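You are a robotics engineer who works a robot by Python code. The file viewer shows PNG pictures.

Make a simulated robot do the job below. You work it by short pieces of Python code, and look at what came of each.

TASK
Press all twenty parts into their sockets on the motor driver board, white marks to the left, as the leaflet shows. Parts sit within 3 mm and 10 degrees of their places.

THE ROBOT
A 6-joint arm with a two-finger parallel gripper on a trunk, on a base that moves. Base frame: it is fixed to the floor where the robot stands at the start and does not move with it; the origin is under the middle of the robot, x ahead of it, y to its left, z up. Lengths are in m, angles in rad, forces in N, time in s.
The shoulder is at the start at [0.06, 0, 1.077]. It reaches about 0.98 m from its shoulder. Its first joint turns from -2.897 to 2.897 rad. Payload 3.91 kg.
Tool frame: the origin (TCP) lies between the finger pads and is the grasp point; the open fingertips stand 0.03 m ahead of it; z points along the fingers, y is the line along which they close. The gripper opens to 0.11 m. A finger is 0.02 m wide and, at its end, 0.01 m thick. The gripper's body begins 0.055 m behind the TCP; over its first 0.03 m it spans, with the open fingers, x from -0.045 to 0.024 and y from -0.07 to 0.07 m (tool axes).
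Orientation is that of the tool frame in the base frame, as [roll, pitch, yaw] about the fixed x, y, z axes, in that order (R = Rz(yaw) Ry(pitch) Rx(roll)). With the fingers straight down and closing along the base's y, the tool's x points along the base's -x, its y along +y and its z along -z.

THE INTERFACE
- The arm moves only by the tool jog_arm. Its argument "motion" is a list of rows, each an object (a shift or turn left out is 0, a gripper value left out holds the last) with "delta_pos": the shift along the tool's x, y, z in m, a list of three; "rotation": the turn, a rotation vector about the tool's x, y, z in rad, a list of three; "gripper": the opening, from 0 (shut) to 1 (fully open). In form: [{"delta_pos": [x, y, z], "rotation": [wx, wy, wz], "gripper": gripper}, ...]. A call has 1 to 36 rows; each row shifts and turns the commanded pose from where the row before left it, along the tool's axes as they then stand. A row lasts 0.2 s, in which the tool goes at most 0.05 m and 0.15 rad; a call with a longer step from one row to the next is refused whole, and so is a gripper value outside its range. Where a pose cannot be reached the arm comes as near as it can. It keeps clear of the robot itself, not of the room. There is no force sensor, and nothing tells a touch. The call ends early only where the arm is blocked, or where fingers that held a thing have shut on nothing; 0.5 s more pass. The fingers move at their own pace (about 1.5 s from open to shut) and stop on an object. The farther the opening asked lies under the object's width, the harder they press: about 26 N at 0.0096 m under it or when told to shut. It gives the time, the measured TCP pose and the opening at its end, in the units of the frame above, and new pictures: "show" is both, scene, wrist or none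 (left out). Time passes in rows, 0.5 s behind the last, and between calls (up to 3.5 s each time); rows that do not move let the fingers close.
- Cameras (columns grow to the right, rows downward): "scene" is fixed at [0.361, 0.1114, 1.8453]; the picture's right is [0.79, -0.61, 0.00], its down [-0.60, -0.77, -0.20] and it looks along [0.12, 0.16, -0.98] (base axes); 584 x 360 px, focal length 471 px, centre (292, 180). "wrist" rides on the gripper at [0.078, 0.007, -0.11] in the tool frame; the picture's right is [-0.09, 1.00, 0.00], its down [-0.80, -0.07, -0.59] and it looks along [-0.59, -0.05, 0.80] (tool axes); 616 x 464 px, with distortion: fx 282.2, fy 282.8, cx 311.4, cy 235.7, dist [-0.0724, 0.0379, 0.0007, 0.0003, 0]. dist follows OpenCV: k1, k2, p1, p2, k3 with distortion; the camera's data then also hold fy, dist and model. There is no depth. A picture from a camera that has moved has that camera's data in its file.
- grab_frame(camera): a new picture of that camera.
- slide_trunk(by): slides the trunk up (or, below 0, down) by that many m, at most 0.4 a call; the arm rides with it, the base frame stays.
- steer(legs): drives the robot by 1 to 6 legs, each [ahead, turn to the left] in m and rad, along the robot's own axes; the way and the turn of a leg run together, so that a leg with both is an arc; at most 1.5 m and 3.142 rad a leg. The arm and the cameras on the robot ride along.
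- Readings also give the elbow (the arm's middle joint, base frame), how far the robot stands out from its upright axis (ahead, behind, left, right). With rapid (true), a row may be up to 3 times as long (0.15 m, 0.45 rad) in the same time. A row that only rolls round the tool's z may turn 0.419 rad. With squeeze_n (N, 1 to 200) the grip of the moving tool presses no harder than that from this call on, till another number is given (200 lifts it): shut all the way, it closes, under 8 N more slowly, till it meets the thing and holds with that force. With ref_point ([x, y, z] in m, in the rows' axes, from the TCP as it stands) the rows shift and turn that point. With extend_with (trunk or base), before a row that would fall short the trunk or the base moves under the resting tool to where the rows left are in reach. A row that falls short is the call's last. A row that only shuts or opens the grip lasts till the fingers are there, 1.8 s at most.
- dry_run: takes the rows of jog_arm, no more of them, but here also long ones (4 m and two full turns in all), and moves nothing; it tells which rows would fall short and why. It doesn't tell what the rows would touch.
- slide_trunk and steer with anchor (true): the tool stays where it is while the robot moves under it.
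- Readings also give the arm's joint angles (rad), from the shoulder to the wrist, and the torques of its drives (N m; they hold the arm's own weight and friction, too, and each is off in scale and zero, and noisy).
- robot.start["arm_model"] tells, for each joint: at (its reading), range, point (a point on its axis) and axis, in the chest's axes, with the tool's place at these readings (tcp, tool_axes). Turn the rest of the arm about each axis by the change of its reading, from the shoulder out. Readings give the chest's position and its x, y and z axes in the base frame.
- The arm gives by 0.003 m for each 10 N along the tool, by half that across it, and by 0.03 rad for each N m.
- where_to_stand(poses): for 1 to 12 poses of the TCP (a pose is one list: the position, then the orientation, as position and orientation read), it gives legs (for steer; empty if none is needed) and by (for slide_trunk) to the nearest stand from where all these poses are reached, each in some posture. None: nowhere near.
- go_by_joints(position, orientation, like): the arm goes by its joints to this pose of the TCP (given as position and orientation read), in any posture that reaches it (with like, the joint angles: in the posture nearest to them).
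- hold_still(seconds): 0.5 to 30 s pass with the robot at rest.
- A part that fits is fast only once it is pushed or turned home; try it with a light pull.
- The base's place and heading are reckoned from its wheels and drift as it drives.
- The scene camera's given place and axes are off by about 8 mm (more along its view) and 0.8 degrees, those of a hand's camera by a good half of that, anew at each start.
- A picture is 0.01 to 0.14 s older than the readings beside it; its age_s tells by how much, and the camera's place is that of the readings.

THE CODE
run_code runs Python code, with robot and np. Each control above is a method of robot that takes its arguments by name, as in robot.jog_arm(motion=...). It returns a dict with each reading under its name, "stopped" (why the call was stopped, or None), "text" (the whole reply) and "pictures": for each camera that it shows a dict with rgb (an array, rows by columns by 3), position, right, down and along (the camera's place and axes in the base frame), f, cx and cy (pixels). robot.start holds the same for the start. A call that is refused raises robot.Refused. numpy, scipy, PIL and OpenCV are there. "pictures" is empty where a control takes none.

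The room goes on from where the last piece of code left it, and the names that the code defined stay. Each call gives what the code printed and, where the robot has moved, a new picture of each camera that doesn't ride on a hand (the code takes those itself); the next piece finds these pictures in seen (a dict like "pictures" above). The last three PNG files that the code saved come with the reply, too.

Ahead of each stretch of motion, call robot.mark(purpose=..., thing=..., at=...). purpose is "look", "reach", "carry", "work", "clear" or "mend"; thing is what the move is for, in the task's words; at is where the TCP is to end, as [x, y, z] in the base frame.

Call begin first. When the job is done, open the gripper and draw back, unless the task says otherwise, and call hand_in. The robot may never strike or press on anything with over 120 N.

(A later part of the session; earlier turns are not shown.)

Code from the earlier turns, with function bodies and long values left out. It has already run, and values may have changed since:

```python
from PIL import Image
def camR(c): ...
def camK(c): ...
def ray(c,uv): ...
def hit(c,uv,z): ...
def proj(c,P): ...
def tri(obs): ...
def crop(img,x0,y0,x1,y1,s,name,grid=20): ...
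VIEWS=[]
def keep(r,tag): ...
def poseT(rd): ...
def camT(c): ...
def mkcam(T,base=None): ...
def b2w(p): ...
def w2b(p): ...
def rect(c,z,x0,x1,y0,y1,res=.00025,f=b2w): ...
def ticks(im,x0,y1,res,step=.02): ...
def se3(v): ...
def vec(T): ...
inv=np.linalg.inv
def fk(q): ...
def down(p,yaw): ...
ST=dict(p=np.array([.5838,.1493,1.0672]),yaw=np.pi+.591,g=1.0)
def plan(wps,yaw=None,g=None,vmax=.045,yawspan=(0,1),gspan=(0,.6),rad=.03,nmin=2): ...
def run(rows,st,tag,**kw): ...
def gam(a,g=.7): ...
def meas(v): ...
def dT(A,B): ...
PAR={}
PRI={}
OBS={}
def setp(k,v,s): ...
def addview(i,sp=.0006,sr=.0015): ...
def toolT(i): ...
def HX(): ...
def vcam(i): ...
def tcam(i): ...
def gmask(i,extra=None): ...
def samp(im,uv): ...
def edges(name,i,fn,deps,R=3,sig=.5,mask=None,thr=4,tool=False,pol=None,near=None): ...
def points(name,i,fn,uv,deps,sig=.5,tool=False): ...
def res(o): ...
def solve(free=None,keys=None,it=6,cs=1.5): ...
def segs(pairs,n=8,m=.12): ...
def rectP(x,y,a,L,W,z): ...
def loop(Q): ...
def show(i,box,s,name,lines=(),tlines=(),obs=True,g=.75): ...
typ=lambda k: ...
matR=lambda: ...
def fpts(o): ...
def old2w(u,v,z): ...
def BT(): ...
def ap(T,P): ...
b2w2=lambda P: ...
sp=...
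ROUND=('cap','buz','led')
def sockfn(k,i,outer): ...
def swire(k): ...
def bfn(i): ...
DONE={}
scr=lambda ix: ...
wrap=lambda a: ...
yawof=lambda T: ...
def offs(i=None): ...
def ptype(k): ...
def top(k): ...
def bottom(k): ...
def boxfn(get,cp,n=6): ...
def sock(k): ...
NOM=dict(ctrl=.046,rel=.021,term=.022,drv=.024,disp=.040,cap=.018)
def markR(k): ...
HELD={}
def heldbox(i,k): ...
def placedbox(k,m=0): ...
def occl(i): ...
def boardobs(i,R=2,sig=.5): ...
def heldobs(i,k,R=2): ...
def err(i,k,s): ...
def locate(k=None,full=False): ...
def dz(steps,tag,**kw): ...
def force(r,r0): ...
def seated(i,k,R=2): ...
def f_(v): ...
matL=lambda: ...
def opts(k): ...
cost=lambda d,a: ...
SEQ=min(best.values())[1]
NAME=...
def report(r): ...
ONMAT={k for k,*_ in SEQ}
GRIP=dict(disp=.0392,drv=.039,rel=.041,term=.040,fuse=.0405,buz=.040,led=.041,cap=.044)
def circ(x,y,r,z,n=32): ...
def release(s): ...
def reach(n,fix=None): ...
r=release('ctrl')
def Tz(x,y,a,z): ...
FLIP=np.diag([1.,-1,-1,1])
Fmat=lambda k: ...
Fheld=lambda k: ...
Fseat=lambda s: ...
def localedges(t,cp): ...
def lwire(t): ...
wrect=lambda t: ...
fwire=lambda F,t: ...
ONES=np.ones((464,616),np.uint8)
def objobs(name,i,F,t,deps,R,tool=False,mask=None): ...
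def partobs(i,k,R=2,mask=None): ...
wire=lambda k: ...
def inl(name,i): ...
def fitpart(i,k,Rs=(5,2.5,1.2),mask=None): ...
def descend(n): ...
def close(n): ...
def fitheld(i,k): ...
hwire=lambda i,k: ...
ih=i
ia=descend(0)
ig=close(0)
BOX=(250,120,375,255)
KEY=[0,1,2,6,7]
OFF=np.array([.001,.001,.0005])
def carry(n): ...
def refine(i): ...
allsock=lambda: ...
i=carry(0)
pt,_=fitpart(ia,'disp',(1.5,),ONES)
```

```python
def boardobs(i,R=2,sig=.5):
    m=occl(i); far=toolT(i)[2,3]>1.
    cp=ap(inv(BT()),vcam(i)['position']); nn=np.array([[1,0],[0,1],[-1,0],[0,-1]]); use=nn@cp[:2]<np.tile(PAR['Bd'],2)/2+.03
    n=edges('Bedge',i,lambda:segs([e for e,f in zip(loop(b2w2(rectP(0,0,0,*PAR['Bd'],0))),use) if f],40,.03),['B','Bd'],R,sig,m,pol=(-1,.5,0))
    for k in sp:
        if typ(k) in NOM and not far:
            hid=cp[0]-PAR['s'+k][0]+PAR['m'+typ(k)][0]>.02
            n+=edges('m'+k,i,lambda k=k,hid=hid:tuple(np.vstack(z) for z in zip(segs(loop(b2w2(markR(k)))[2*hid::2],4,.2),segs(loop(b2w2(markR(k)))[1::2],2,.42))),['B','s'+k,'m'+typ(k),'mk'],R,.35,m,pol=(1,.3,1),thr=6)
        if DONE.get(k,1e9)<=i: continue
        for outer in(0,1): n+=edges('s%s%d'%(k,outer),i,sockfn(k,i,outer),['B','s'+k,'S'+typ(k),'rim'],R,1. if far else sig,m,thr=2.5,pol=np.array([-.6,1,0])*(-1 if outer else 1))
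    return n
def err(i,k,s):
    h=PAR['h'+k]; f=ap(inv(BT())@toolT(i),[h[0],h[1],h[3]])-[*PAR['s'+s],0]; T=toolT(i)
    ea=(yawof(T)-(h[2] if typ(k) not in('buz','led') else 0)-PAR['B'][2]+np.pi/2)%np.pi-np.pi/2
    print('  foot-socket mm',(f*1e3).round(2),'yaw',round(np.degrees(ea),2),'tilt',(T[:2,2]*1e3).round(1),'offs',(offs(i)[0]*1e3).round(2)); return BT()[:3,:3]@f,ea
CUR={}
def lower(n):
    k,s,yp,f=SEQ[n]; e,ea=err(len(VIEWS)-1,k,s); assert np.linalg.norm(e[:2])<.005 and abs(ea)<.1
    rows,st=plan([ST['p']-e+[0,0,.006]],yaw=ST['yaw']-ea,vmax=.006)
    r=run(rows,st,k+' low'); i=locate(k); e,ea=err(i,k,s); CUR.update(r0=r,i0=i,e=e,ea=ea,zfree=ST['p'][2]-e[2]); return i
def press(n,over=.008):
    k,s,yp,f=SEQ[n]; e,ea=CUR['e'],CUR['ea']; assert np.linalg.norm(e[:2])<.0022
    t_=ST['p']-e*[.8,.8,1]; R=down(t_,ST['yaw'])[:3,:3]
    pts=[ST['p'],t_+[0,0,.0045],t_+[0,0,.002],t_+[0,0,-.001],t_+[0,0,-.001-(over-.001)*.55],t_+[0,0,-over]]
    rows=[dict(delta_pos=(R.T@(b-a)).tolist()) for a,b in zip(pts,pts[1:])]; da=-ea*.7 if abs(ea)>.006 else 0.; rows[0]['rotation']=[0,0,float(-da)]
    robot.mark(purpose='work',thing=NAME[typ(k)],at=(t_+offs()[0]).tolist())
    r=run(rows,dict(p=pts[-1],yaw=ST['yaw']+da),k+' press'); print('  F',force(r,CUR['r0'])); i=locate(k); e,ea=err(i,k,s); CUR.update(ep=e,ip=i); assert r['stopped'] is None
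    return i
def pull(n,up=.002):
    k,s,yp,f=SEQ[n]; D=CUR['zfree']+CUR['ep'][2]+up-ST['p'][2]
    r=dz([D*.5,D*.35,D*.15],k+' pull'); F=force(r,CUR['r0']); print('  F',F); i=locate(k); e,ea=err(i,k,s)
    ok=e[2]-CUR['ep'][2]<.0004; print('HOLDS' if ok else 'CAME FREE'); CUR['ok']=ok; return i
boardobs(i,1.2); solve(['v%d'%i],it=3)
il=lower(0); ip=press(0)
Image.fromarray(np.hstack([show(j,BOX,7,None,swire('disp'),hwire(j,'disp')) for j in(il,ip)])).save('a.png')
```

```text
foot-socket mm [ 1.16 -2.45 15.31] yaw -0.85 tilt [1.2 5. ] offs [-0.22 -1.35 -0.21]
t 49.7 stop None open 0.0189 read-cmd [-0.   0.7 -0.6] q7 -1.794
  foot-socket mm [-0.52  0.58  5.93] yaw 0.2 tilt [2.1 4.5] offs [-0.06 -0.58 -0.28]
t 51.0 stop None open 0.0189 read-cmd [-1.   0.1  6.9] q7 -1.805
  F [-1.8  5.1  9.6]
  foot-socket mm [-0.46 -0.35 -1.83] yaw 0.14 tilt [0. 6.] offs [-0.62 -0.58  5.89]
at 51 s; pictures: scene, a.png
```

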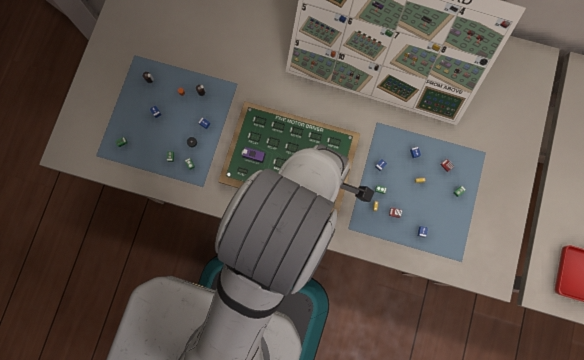

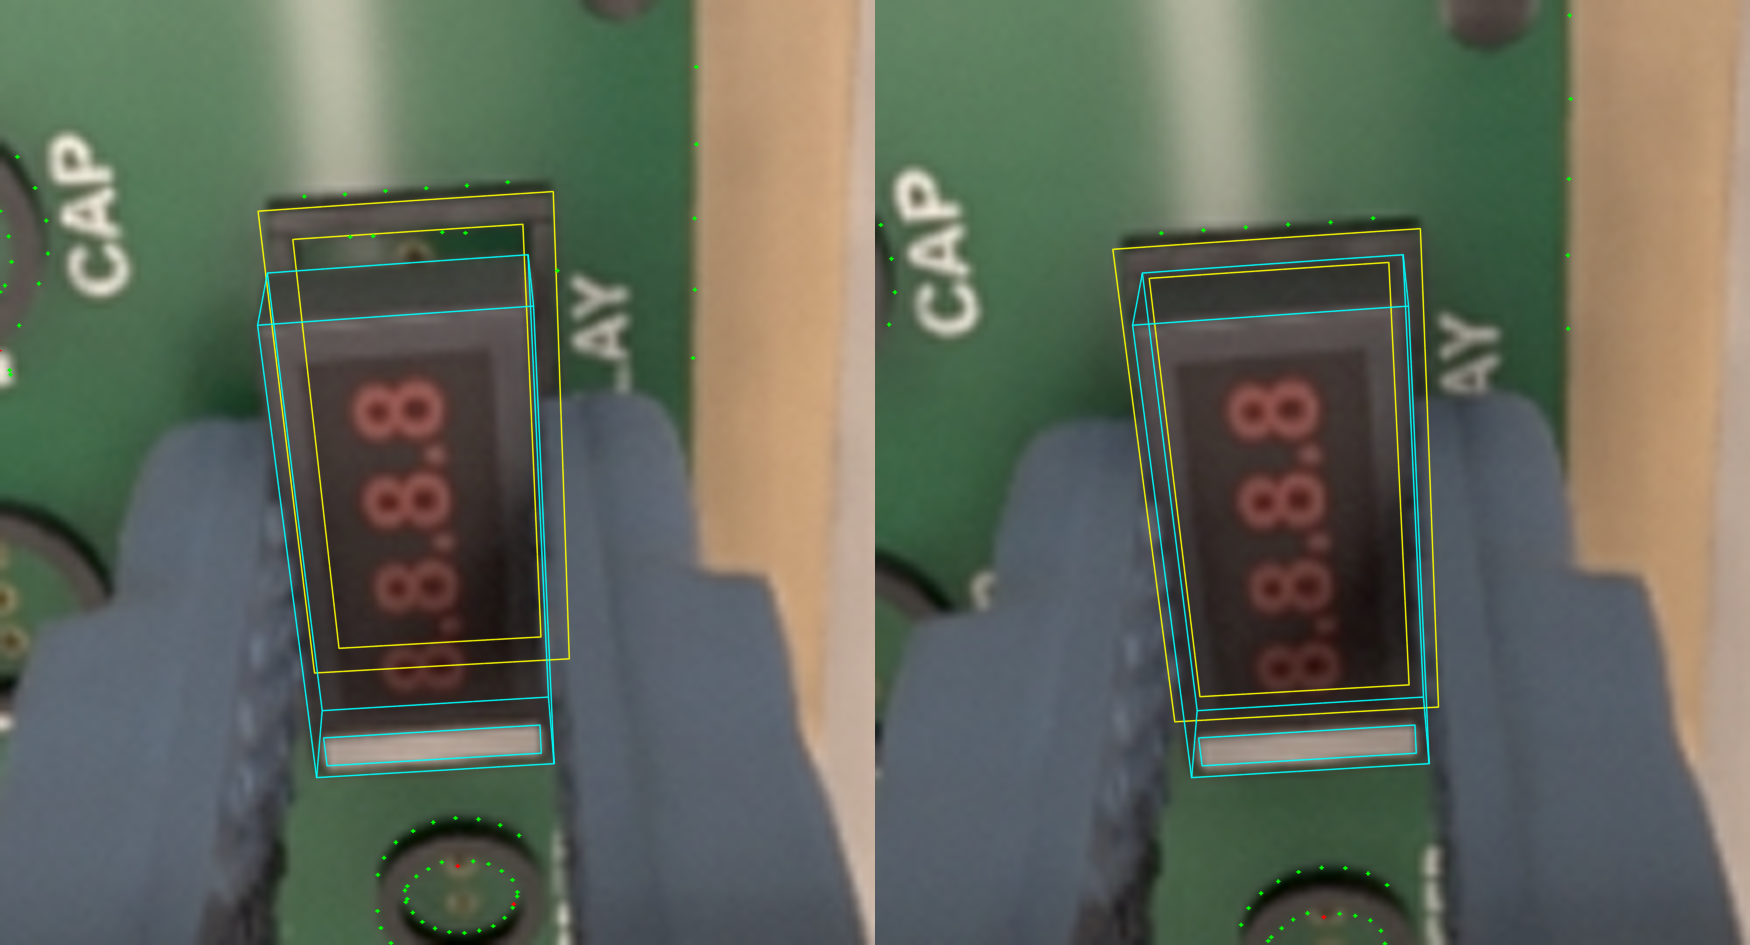

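```python
iq=pull(0)
_=show(iq,BOX,6,'a.png',swire('disp'),hwire(iq,'disp'))
```

```text
t 51.6 stop None open 0.0189 read-cmd [-1.   0.1 -1.3] q7 -1.806
  F [-2.1  3.3 -7.9]
  foot-socket mm [-0.47 -0.36 -1.82] yaw 0.11 tilt [-0.8  6.5] offs [-0.63 -0.57 -2.26]
HOLDS
at 52 s; pictures: scene, a.png
```

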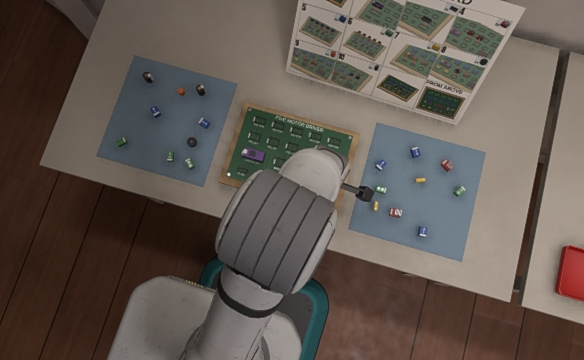

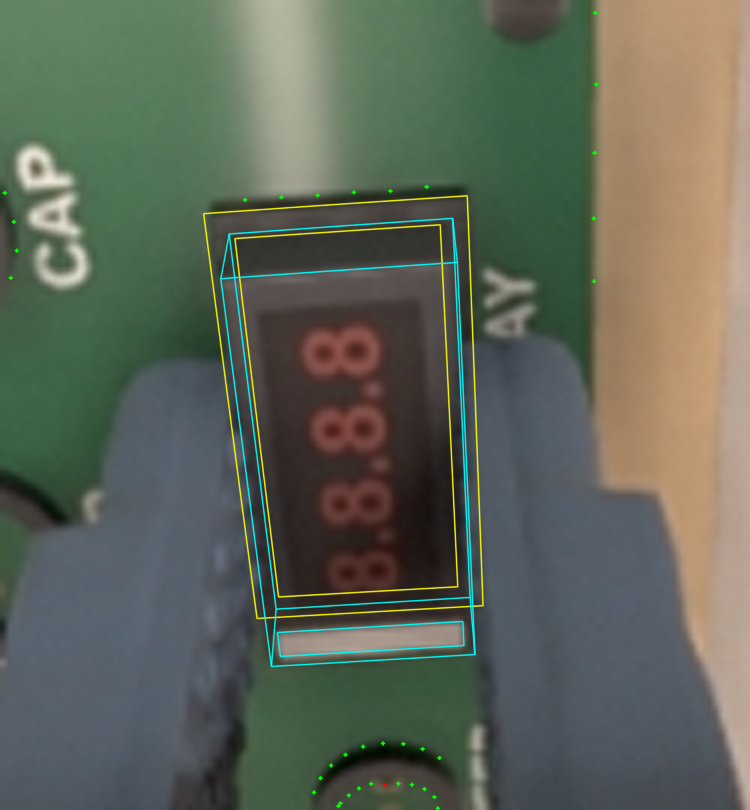

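```python
OFF=np.array([0.0,-0.0003,-.0002])
r=release('disp'); assert r['opening']>.025
ih=reach(1,[-.002,.002])
_=show(ih,(0,0,616,300),3,'a.png',sum([wire(k) for k in ONMAT],[]))
Image.fromarray(np.hstack([show(ih,BOX,7,None,wire('drv1')),show(ih,BOX,7,None)])).save('b.png')
ONMAT.discard('disp')
```

```text
t 52.5 stop None open 0.0276 read-cmd [-2.2  0.1  0.6] q7 -1.778
t 55.4 stop None open 0.032 read-cmd [-0.6 -1.5 -0.5] q7 -1.611
at 55 s; pictures: scene, a.png, b.png
```

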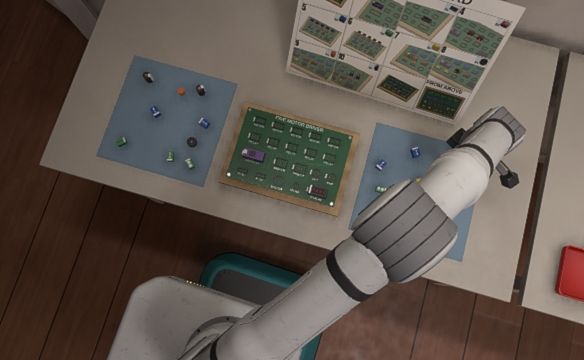

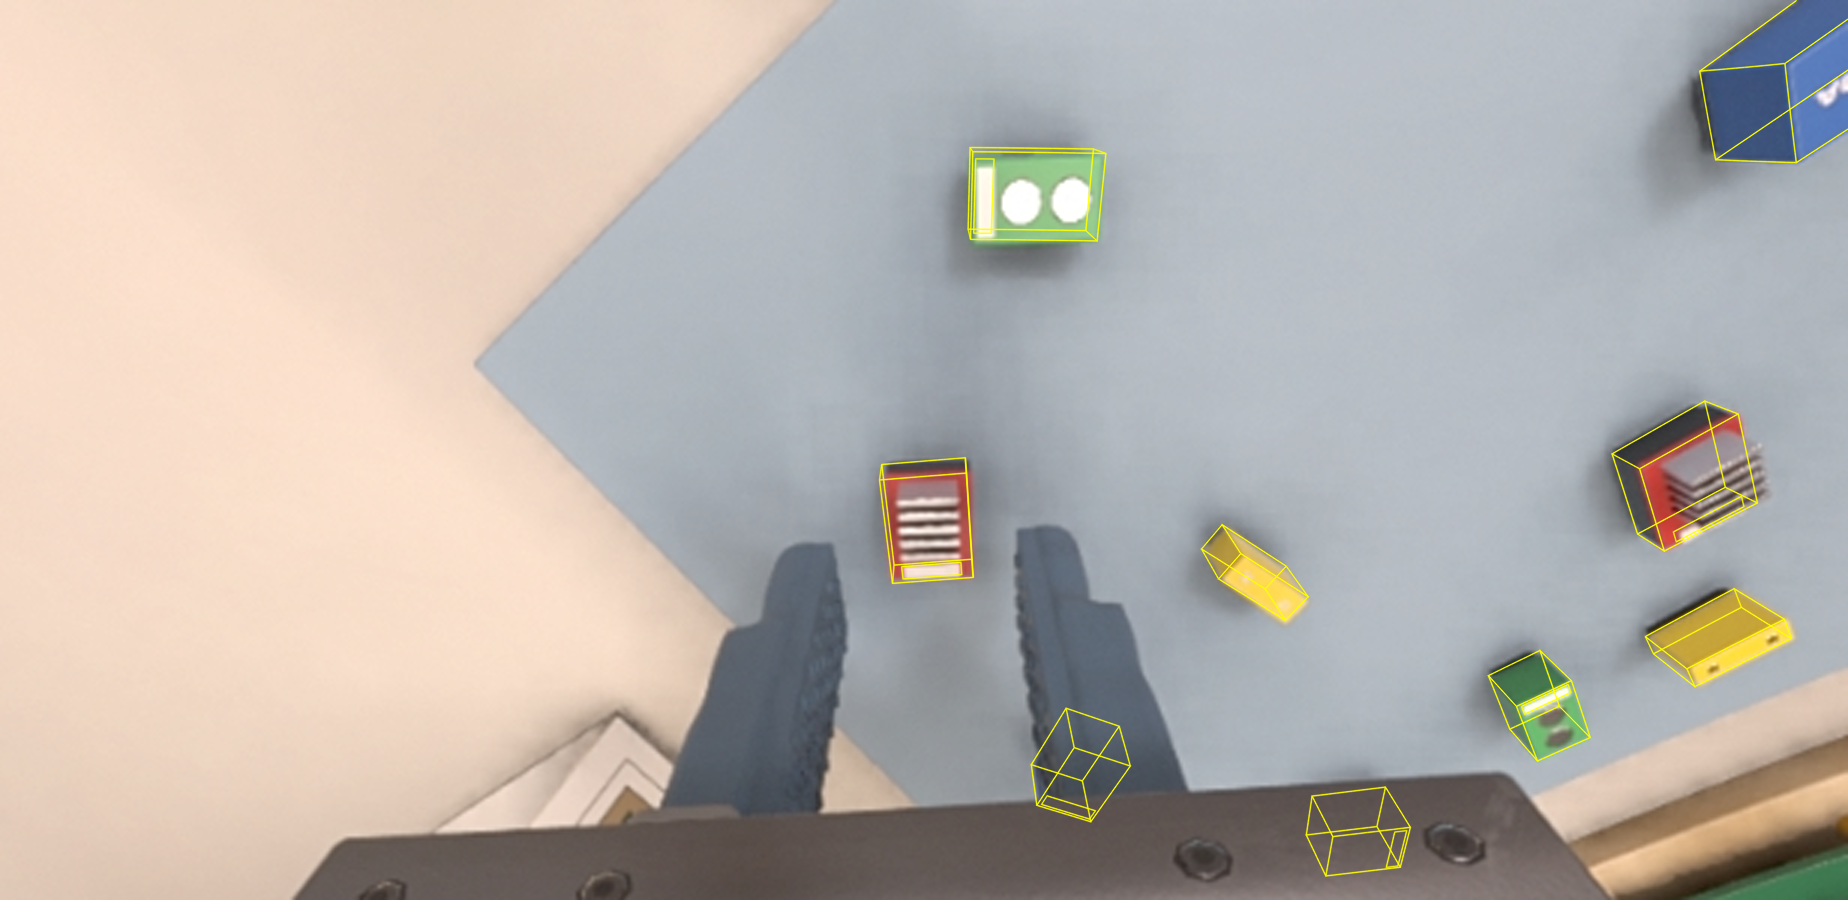

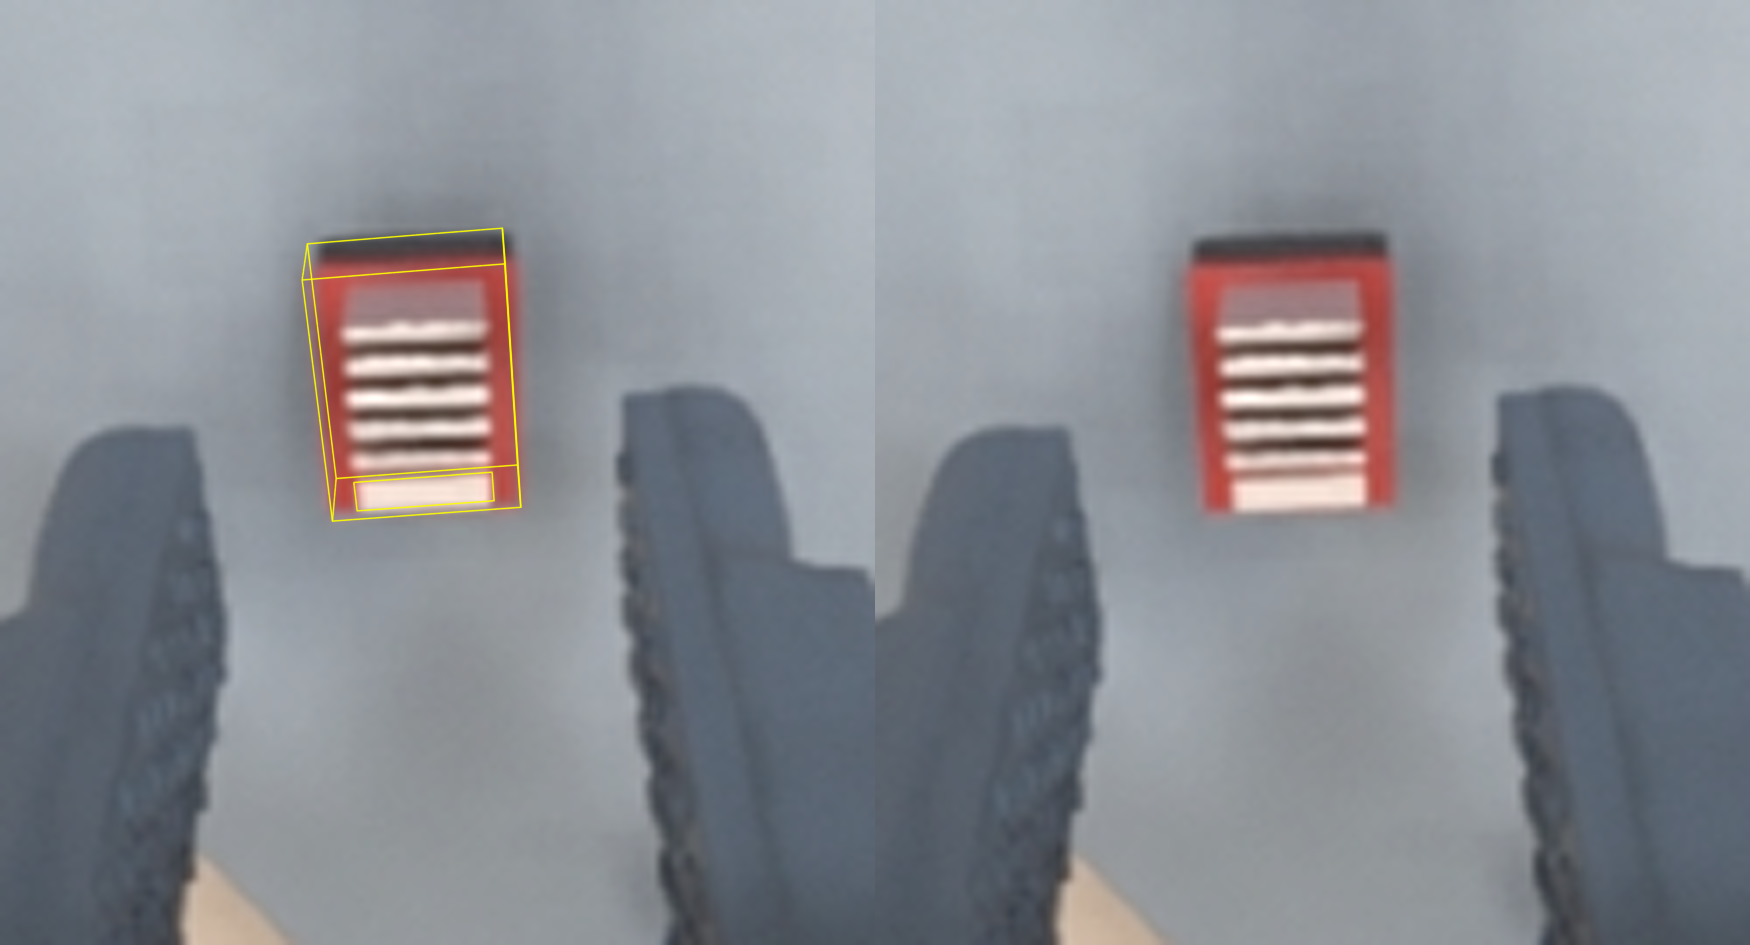

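```python
PAR.pop('wdrv'); _le=localedges
def localedges(t,cp):
    if t!='drv': return _le(t,cp)
    vis=np.array([[1,0],[0,1],[-1,0],[0,-1]])@cp[:2]>np.tile(PAR[t][:2],2)/2
    def fn():
        a,b=rectP(0,0,0,*PAR[t]),rectP(0,0,0,*PAR[t][:2],PAR['pin'][0])
        return segs([(loop(b) if vis[j] else loop(a))[j] for j in range(4)],9,.1)
    return fn
setp('drv',[.024,.018,.0138],[.0001,.0002,.0003])
def pics(n,*ids,name='a.png'):
    k,s=SEQ[n][:2]; Image.fromarray(np.hstack([show(j,(255,125,370,245),4 if len(ids)>3 else 5,None,(swire(s) if j in HELD else wire(k)),(hwire(j,k) if j in HELD else ())) for j in ids])).save(name)
n=1; fitpart(ih,'drv1',(3,2,1.2)); ia=descend(n); ig=close(n); ONMAT.discard('drv1'); ic=carry(n); err(ic,*SEQ[n][:2]); pics(n,ih,ia,ig,ic)
_=show(ic,(100,60,520,280),4,'b.png',allsock(),hwire(ic,'drv1'))
```

```text
drv1 [0.78   0.073  1.6025] [0.0239 0.018  0.0135] inl (36, 36) in tool [-1.1  0.  70.9] dyaw -2.2 offs [-0.2 -1.7  0.2] tilt [-0.   2.6]
t 56.5 stop None open 0.032 read-cmd [ 0.4 -0.3  0.9] q7 -1.566
drv1 [0.78   0.073  1.5998] [0.0239 0.018  0.0135] inl (36, 36) in tool [-0.2 -0.3 39.6] dyaw 0.1 offs [-0.5 -2.   0.8] tilt [-0.9  2.1]
t 57.2 stop None open 0.0173 read-cmd [-1.1 -1.2 -0.2] q7 -1.567
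held [-1.11 -0.23 39.58] 180.04 inl (35, 36)
t 60.4 stop None open 0.0171 read-cmd [ 0.   0.6 -0. ] q7 -1.632
held [-1.12 -0.29 39.52] 180.16 inl (34, 35)
  foot-socket mm [ 0.55 -0.97 16.12] yaw -0.48 tilt [-0.2 -1.8] offs [-0.51 -1.34 -0.13]
at 60 s; pictures: scene, a.png, b.png
```

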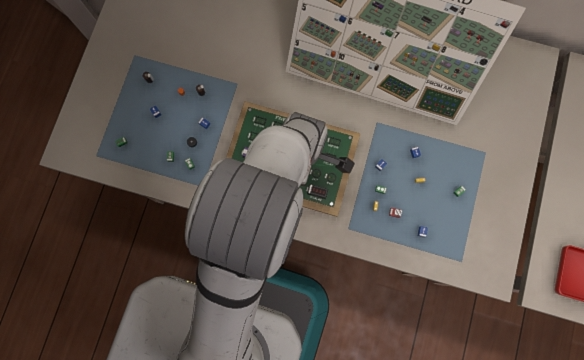

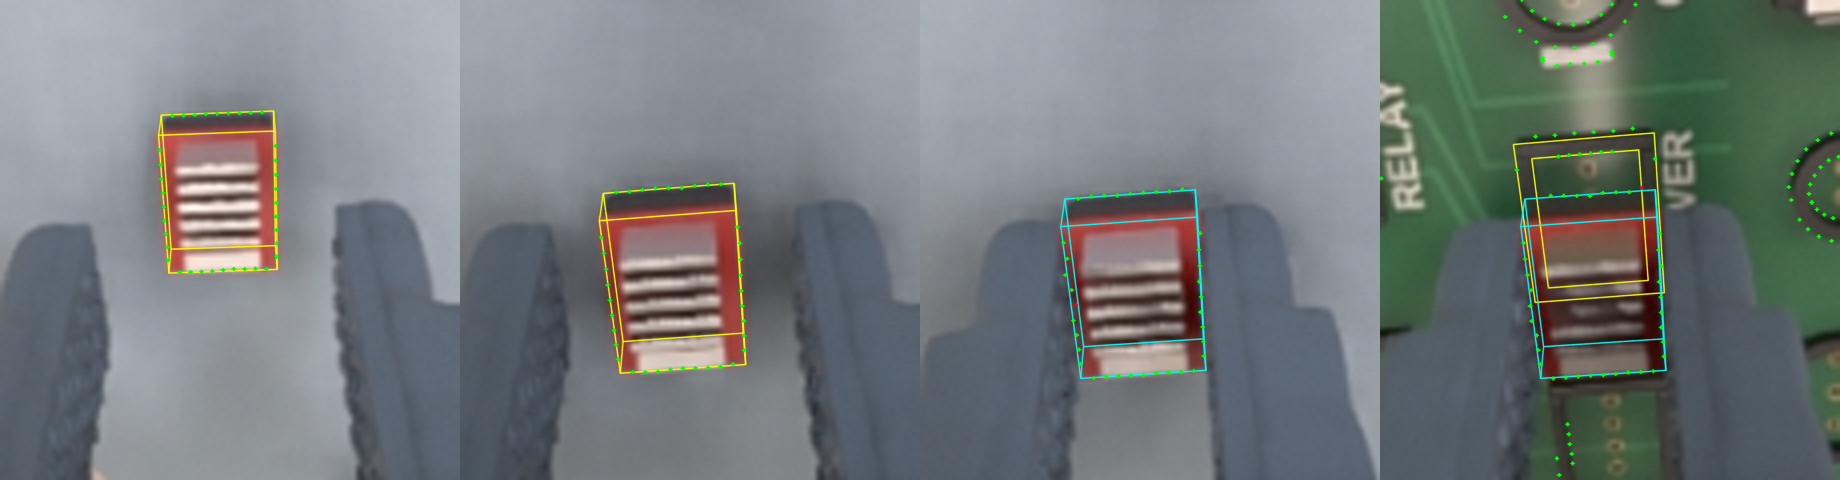

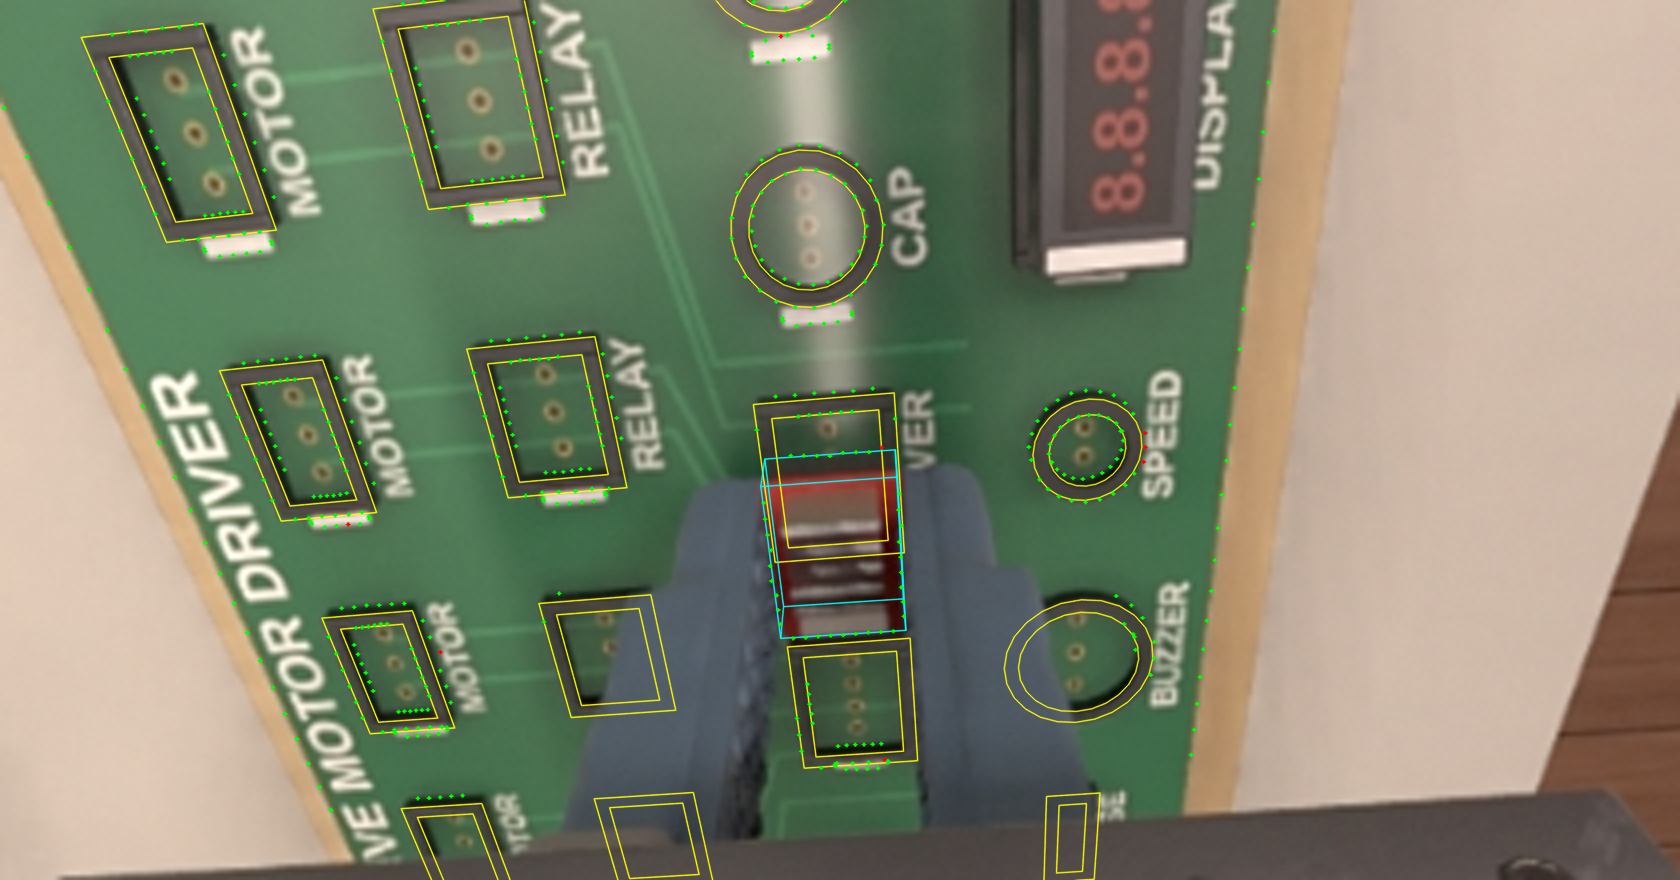

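```python
def seat(n,over=.009):
    il=lower(n); ip=press(n,over)
    assert CUR['ep'][2]<-.0007,'not fully down'
    iq=pull(n); return il,ip,iq
refine(ic); fitheld(ic,'drv1')
ids=seat(n); pics(n,*ids)
```

```text
B [ 0.5106  0.3084 -0.9496  0.8231] X [ 0.0006  0.0024  0.0013 -0.0018  0.0033 -0.0064] z0 [0.7995]
held [-1.1  -0.28 39.53] 180.14 inl (35, 35)
  foot-socket mm [ 0.66 -1.02 16.19] yaw -0.46 tilt [-0.3 -1.4] offs [-0.55 -1.23 -0.1 ]
t 61.2 stop None open 0.0171 read-cmd [ 0.3 -1.5 -1.3] q7 -1.639
  foot-socket mm [0.25 0.99 6.19] yaw 0.07 tilt [-0.5 -0.8] offs [ 0.41 -0.85  0.09]
t 62.3 stop None open 0.0171 read-cmd [-0.8 -0.4  7.8] q7 -1.644
  F [ 1.3 -1.7 16.4]
  foot-socket mm [-0.4   0.1  -1.67] yaw 0.04 tilt [-2.3  0.6] offs [ 0.09 -0.56  7.42]
t 63.0 stop None open 0.0171 read-cmd [-0.8 -0.4 -1.5] q7 -1.644
  F [-0.   0.1 -3.5]
  foot-socket mm [-0.38  0.1  -1.67] yaw 0.06 tilt [-2.2  0.6] offs [ 0.09 -0.57 -1.91]
HOLDS
at 63 s; pictures: scene, a.png
```

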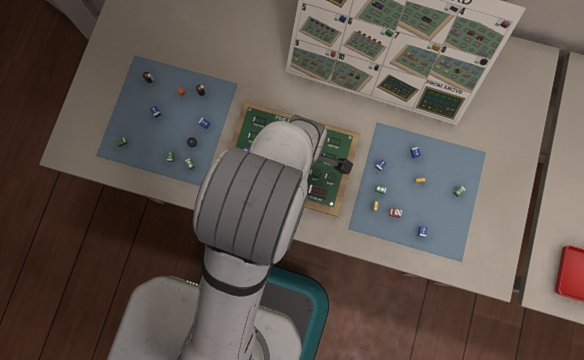

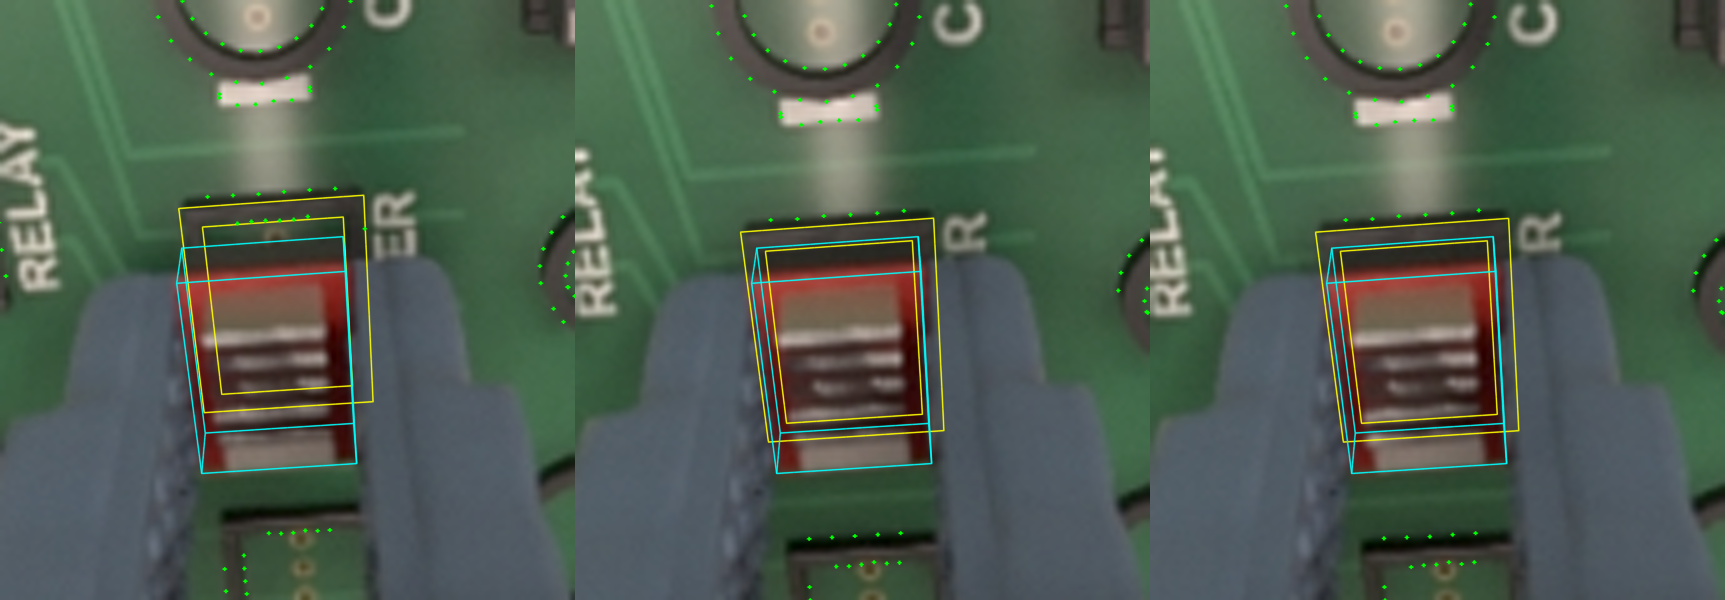

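```python
def lower(n):
    k,s,yp,f=SEQ[n]; e,ea=err(len(VIEWS)-1,k,s); assert np.linalg.norm(e[:2])<.005 and abs(ea)<.1
    rows,st=plan([ST['p']-e*[.65,.65,1]+[0,0,.006]],yaw=ST['yaw']-ea,vmax=.006)
    r=run(rows,st,k+' low'); i=locate(k); e,ea=err(i,k,s); CUR.update(r0=r,i0=i,e=e,ea=ea,zfree=ST['p'][2]-e[2]); return i
def clearance(n):
    k,s,yp,f=SEQ[n]; T=inv(Tz(*PAR['p'+k][:2],yp,0)); w=PAR[typ(k)][1]/2+.007+.018; out=[]
    for o in ONMAT-{k}:
        P=ap(T,segs(loop(top(o)),8,0)[0]); out.append((round(1e3*np.hypot(np.maximum(np.abs(P[:,0])-.011,0),np.maximum(np.abs(P[:,1])-w,0)).min(),1),o))
    return min(out) if out else (99,None)
def fetch(n):
    assert CUR['ok']; k,s=SEQ[n][:2]; print('clearance',clearance(n)); assert clearance(n)[0]>2
    ps=SEQ[n-1][1]; r=release(ps); assert r['opening']>PAR[typ(ps)][1]+.004; CUR['ok']=False
    ih=reach(n); CUR['ih']=ih; pt,da=fitpart(ih,k,(4,2.5,1.2)); g_,a_=inl('e'+k,ih)
    if not(np.abs(pt[:2]).max()<.004 and abs(da)<.15 and g_>=.75*a_ and g_>=24):
        show(ih,(0,0,616,300),3,'a.png',sum([wire(k) for k in ONMAT],[])); raise RuntimeError('look first')
    return grab(n,ih)
def grab(n,ih):
    k,s=SEQ[n][:2]
    try: ia=descend(n); ig=close(n); ONMAT.discard(k); ic=carry(n); err(ic,k,s)
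    except AssertionError:
        show(len(VIEWS)-1,(0,0,616,300),3,'a.png',sum([wire(k) for k in ONMAT],[])); raise
    pics(n,ih,ia,ig,ic); return ic
print([ (SEQ[j][0],clearance(j)) for j in range(2,19)])
n=2; ic=fetch(n)
```

```text
[('drv2', (np.float64(20.3), 'term_R1')), ('rel_L1', (np.float64(32.7), 'led')), ('rel_L2', (np.float64(2.4), 'buz')), ('rel_R3', (np.float64(22.9), 'drv2')), ('rel_R1', (np.float64(38.9), 'rel_R2')), ('rel_R2', (np.float64(22.6), 'term_R1')), ('term_L1', (np.float64(78.5), 'rel_L1')), ('term_L3', (np.float64(13.4), 'term_L2')), ('term_L2', (np.float64(2.3), 'term_L3')), ('term_R2', (np.float64(50.7), 'fuse1')), ('term_R1', (np.float64(0.0), 'fuse2')), ('fuse1', (np.float64(25.3), 'rel_R1')), ('fuse2', (np.float64(5.5), 'drv2')), ('buz', (np.float64(1.3), 'term_L3')), ('led', (np.float64(20.4), 'cap2')), ('cap1', (np.float64(39.2), 'rel_L1')), ('cap2', (np.float64(15.0), 'led'))]
clearance (np.float64(20.3), 'term_R1')
t 63.8 stop None open 0.0262 read-cmd [ 0.3 -0.1  0.4] q7 -1.646
t 66.3 stop None open 0.032 read-cmd [-1.5 -1.  -1.1] q7 -2.201
drv2 [0.6169 0.0635 2.2413] [0.0239 0.018  0.0136] inl (36, 36) in tool [-1.2 -1.8 70.1] dyaw 0.4 offs [-0.8 -2.1 -0.5] tilt [-1.8  0.4]
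t 67.5 stop None open 0.032 read-cmd [ 0.1 -1.3  0. ] q7 -2.201
drv2 [0.6169 0.0634 2.2389] [0.0239 0.018  0.0136] inl (36, 36) in tool [-0.   1.7 39.4] dyaw -0.2 offs [ 0.6 -1.1 -0.1] tilt [-0.4 -0.7]
t 68.3 stop None open 0.0173 read-cmd [-0.1 -1.2 -0.3] q7 -2.201
held [ 0.04 -0.15 39.59] 180.33 inl (34, 35)
t 71.1 stop None open 0.0174 read-cmd [-0.5  0.3 -0.6] q7 -1.522
held [ 0.03 -0.18 39.54] 180.13 inl (35, 35)
  foot-socket mm [ 0.36  0.39 16.29] yaw -0.51 tilt [ 1.  -0.4] offs [ 0.5  -0.38  0.04]
at 71 s; pictures: scene, a.png
```

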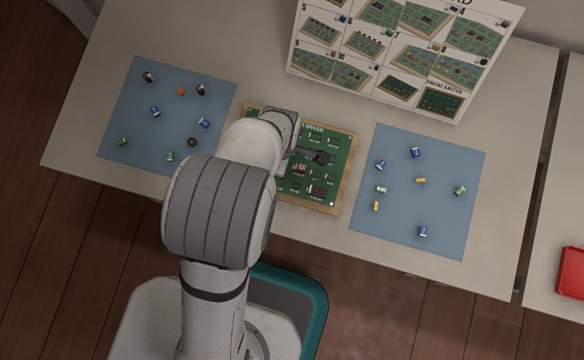

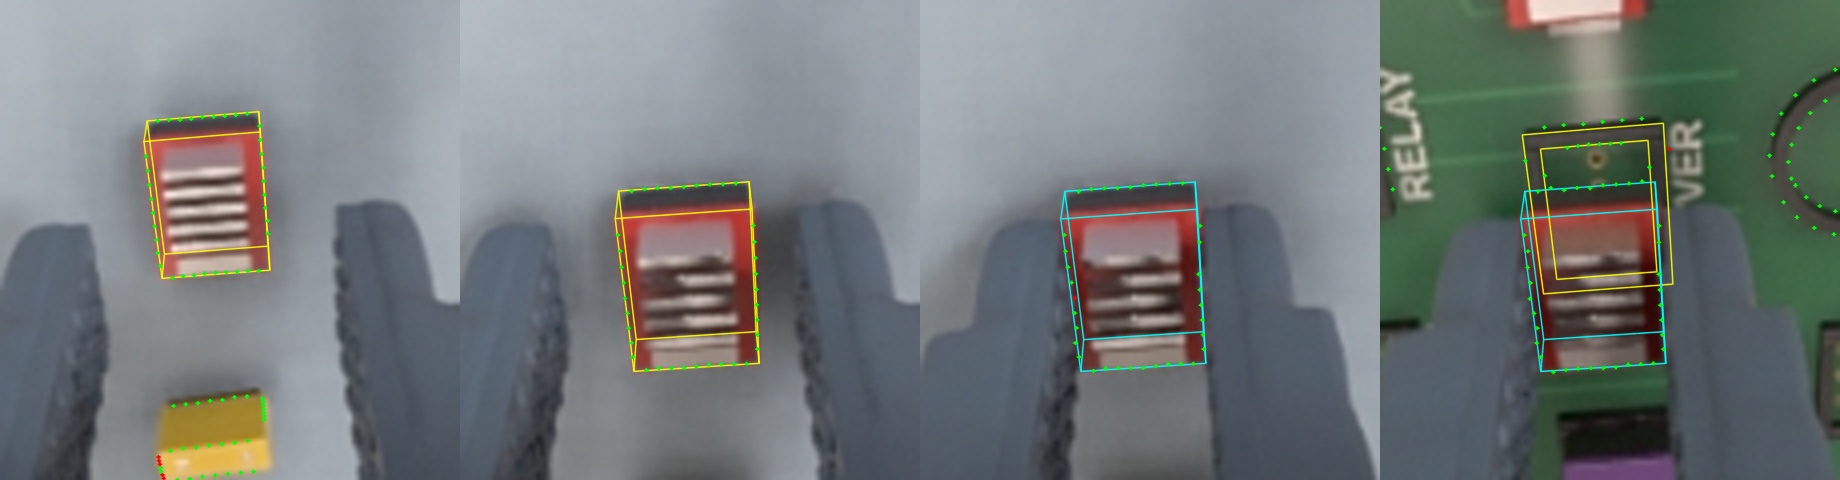

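```python
def descend(n):
    k,s,yp,f=SEQ[n]; t=typ(k); dp,dy=offs(); x,y,a=PAR['p'+k]; tgt=np.array([x,y,PAR['z0'][0]+GRIP[t]])
    da=0 if t in('buz','led') else (a-ST['yaw']+np.pi/2)%np.pi-np.pi/2
    c=tgt-dp-ST['p']; L=np.linalg.norm(c[:2]); c[:2]*=1-min(.4,.0009/L)
    rows,st=plan([ST['p']+c],yaw=ST['yaw']+da,vmax=.014,yawspan=(0,.7))
    robot.mark(purpose='reach',thing=NAME[t],at=tgt.tolist()); r=run(rows,st,k+' around'); i=len(VIEWS)-1; addview(i)
    pt,da=fitpart(i,k,(3,2,1.2),ONES); good,al=inl('e'+k,i)
    assert r['stopped'] is None and abs(pt[0])<.003 and abs(pt[1])<.0025 and good>=20 and pt[2]>.0385,'check before closing'
    return i
ids=seat(n); pics(n,*ids,name='c.png')
n=3; ic=fetch(n)
_=show(ic,(100,60,520,280),4,'b.png',allsock(),hwire(ic,SEQ[n][0]))
```

```text
foot-socket mm [ 0.36  0.39 16.29] yaw -0.51 tilt [ 1.  -0.4] offs [ 0.5  -0.38  0.04]
t 71.9 stop None open 0.0174 read-cmd [0.5 0.4 0.7] q7 -1.531
  foot-socket mm [ 0.58 -0.09  7.45] yaw -0.03 tilt [ 1.9 -0.1] offs [ 0.57 -0.89  1.48]
t 73.2 stop None open 0.0174 read-cmd [ 0.4 -1.2 10. ] q7 -1.527
  F [-1.2  4.5 15.1]
  foot-socket mm [-0.02  0.12 -1.26] yaw 0.0 tilt [4.3 1.4] offs [ 0.57 -0.71  9.23]
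t 74.0 stop None open 0.0171 read-cmd [ 0.6 -1.1  0.3] q7 -1.525
  F [ 0.   1.9 -5.2]
  foot-socket mm [-0.02  0.14 -1.23] yaw 0.02 tilt [ 1.5 -1.3] offs [ 0.62 -0.68 -0.5 ]
HOLDS
clearance (np.float64(32.7), 'led')
t 74.8 stop None open 0.0263 read-cmd [-0.1  0.2  0.5] q7 -1.525
t 77.9 stop None open 0.03 read-cmd [ 1.3 -0.  -0.4] q7 -0.209
rel_L1 [ 0.3332  0.5844 -1.6913] [0.0207 0.0157 0.0207] inl (40, 41) in tool [-0.9  1.9 77.8] dyaw -0.3 offs [ 2.4 -0.3 -0.1] tilt [ 0.4 -8.8]
t 79.1 stop None open 0.03 read-cmd [-0.3  1.2  0. ] q7 -0.197
rel_L1 [ 0.3332  0.5845 -1.687 ] [0.0208 0.0157 0.0207] inl (40, 40) in tool [ 0.7 -0.6 40.9] dyaw 0.3 offs [ 1.2  0.7 -0.2] tilt [-1.4 -7.8]
t 79.9 stop None open 0.0149 read-cmd [-0.1  1.6 -0.1] q7 -0.19
held [ 1.15 -0.25 40.87] 0.45 inl (37, 40)
t 85.1 stop None open 0.0149 read-cmd [-0.6  0.   0.2] q7 1.768
held [ 1.06 -0.1  41.06] 0.01 inl (35, 39)
  foot-socket mm [ 0.31  0.02 16.31] yaw -0.14 tilt [-0.6 -2.1] offs [ 0.03 -0.53  0.3 ]
at 85 s; pictures: scene, c.png, a.png, b.png
```

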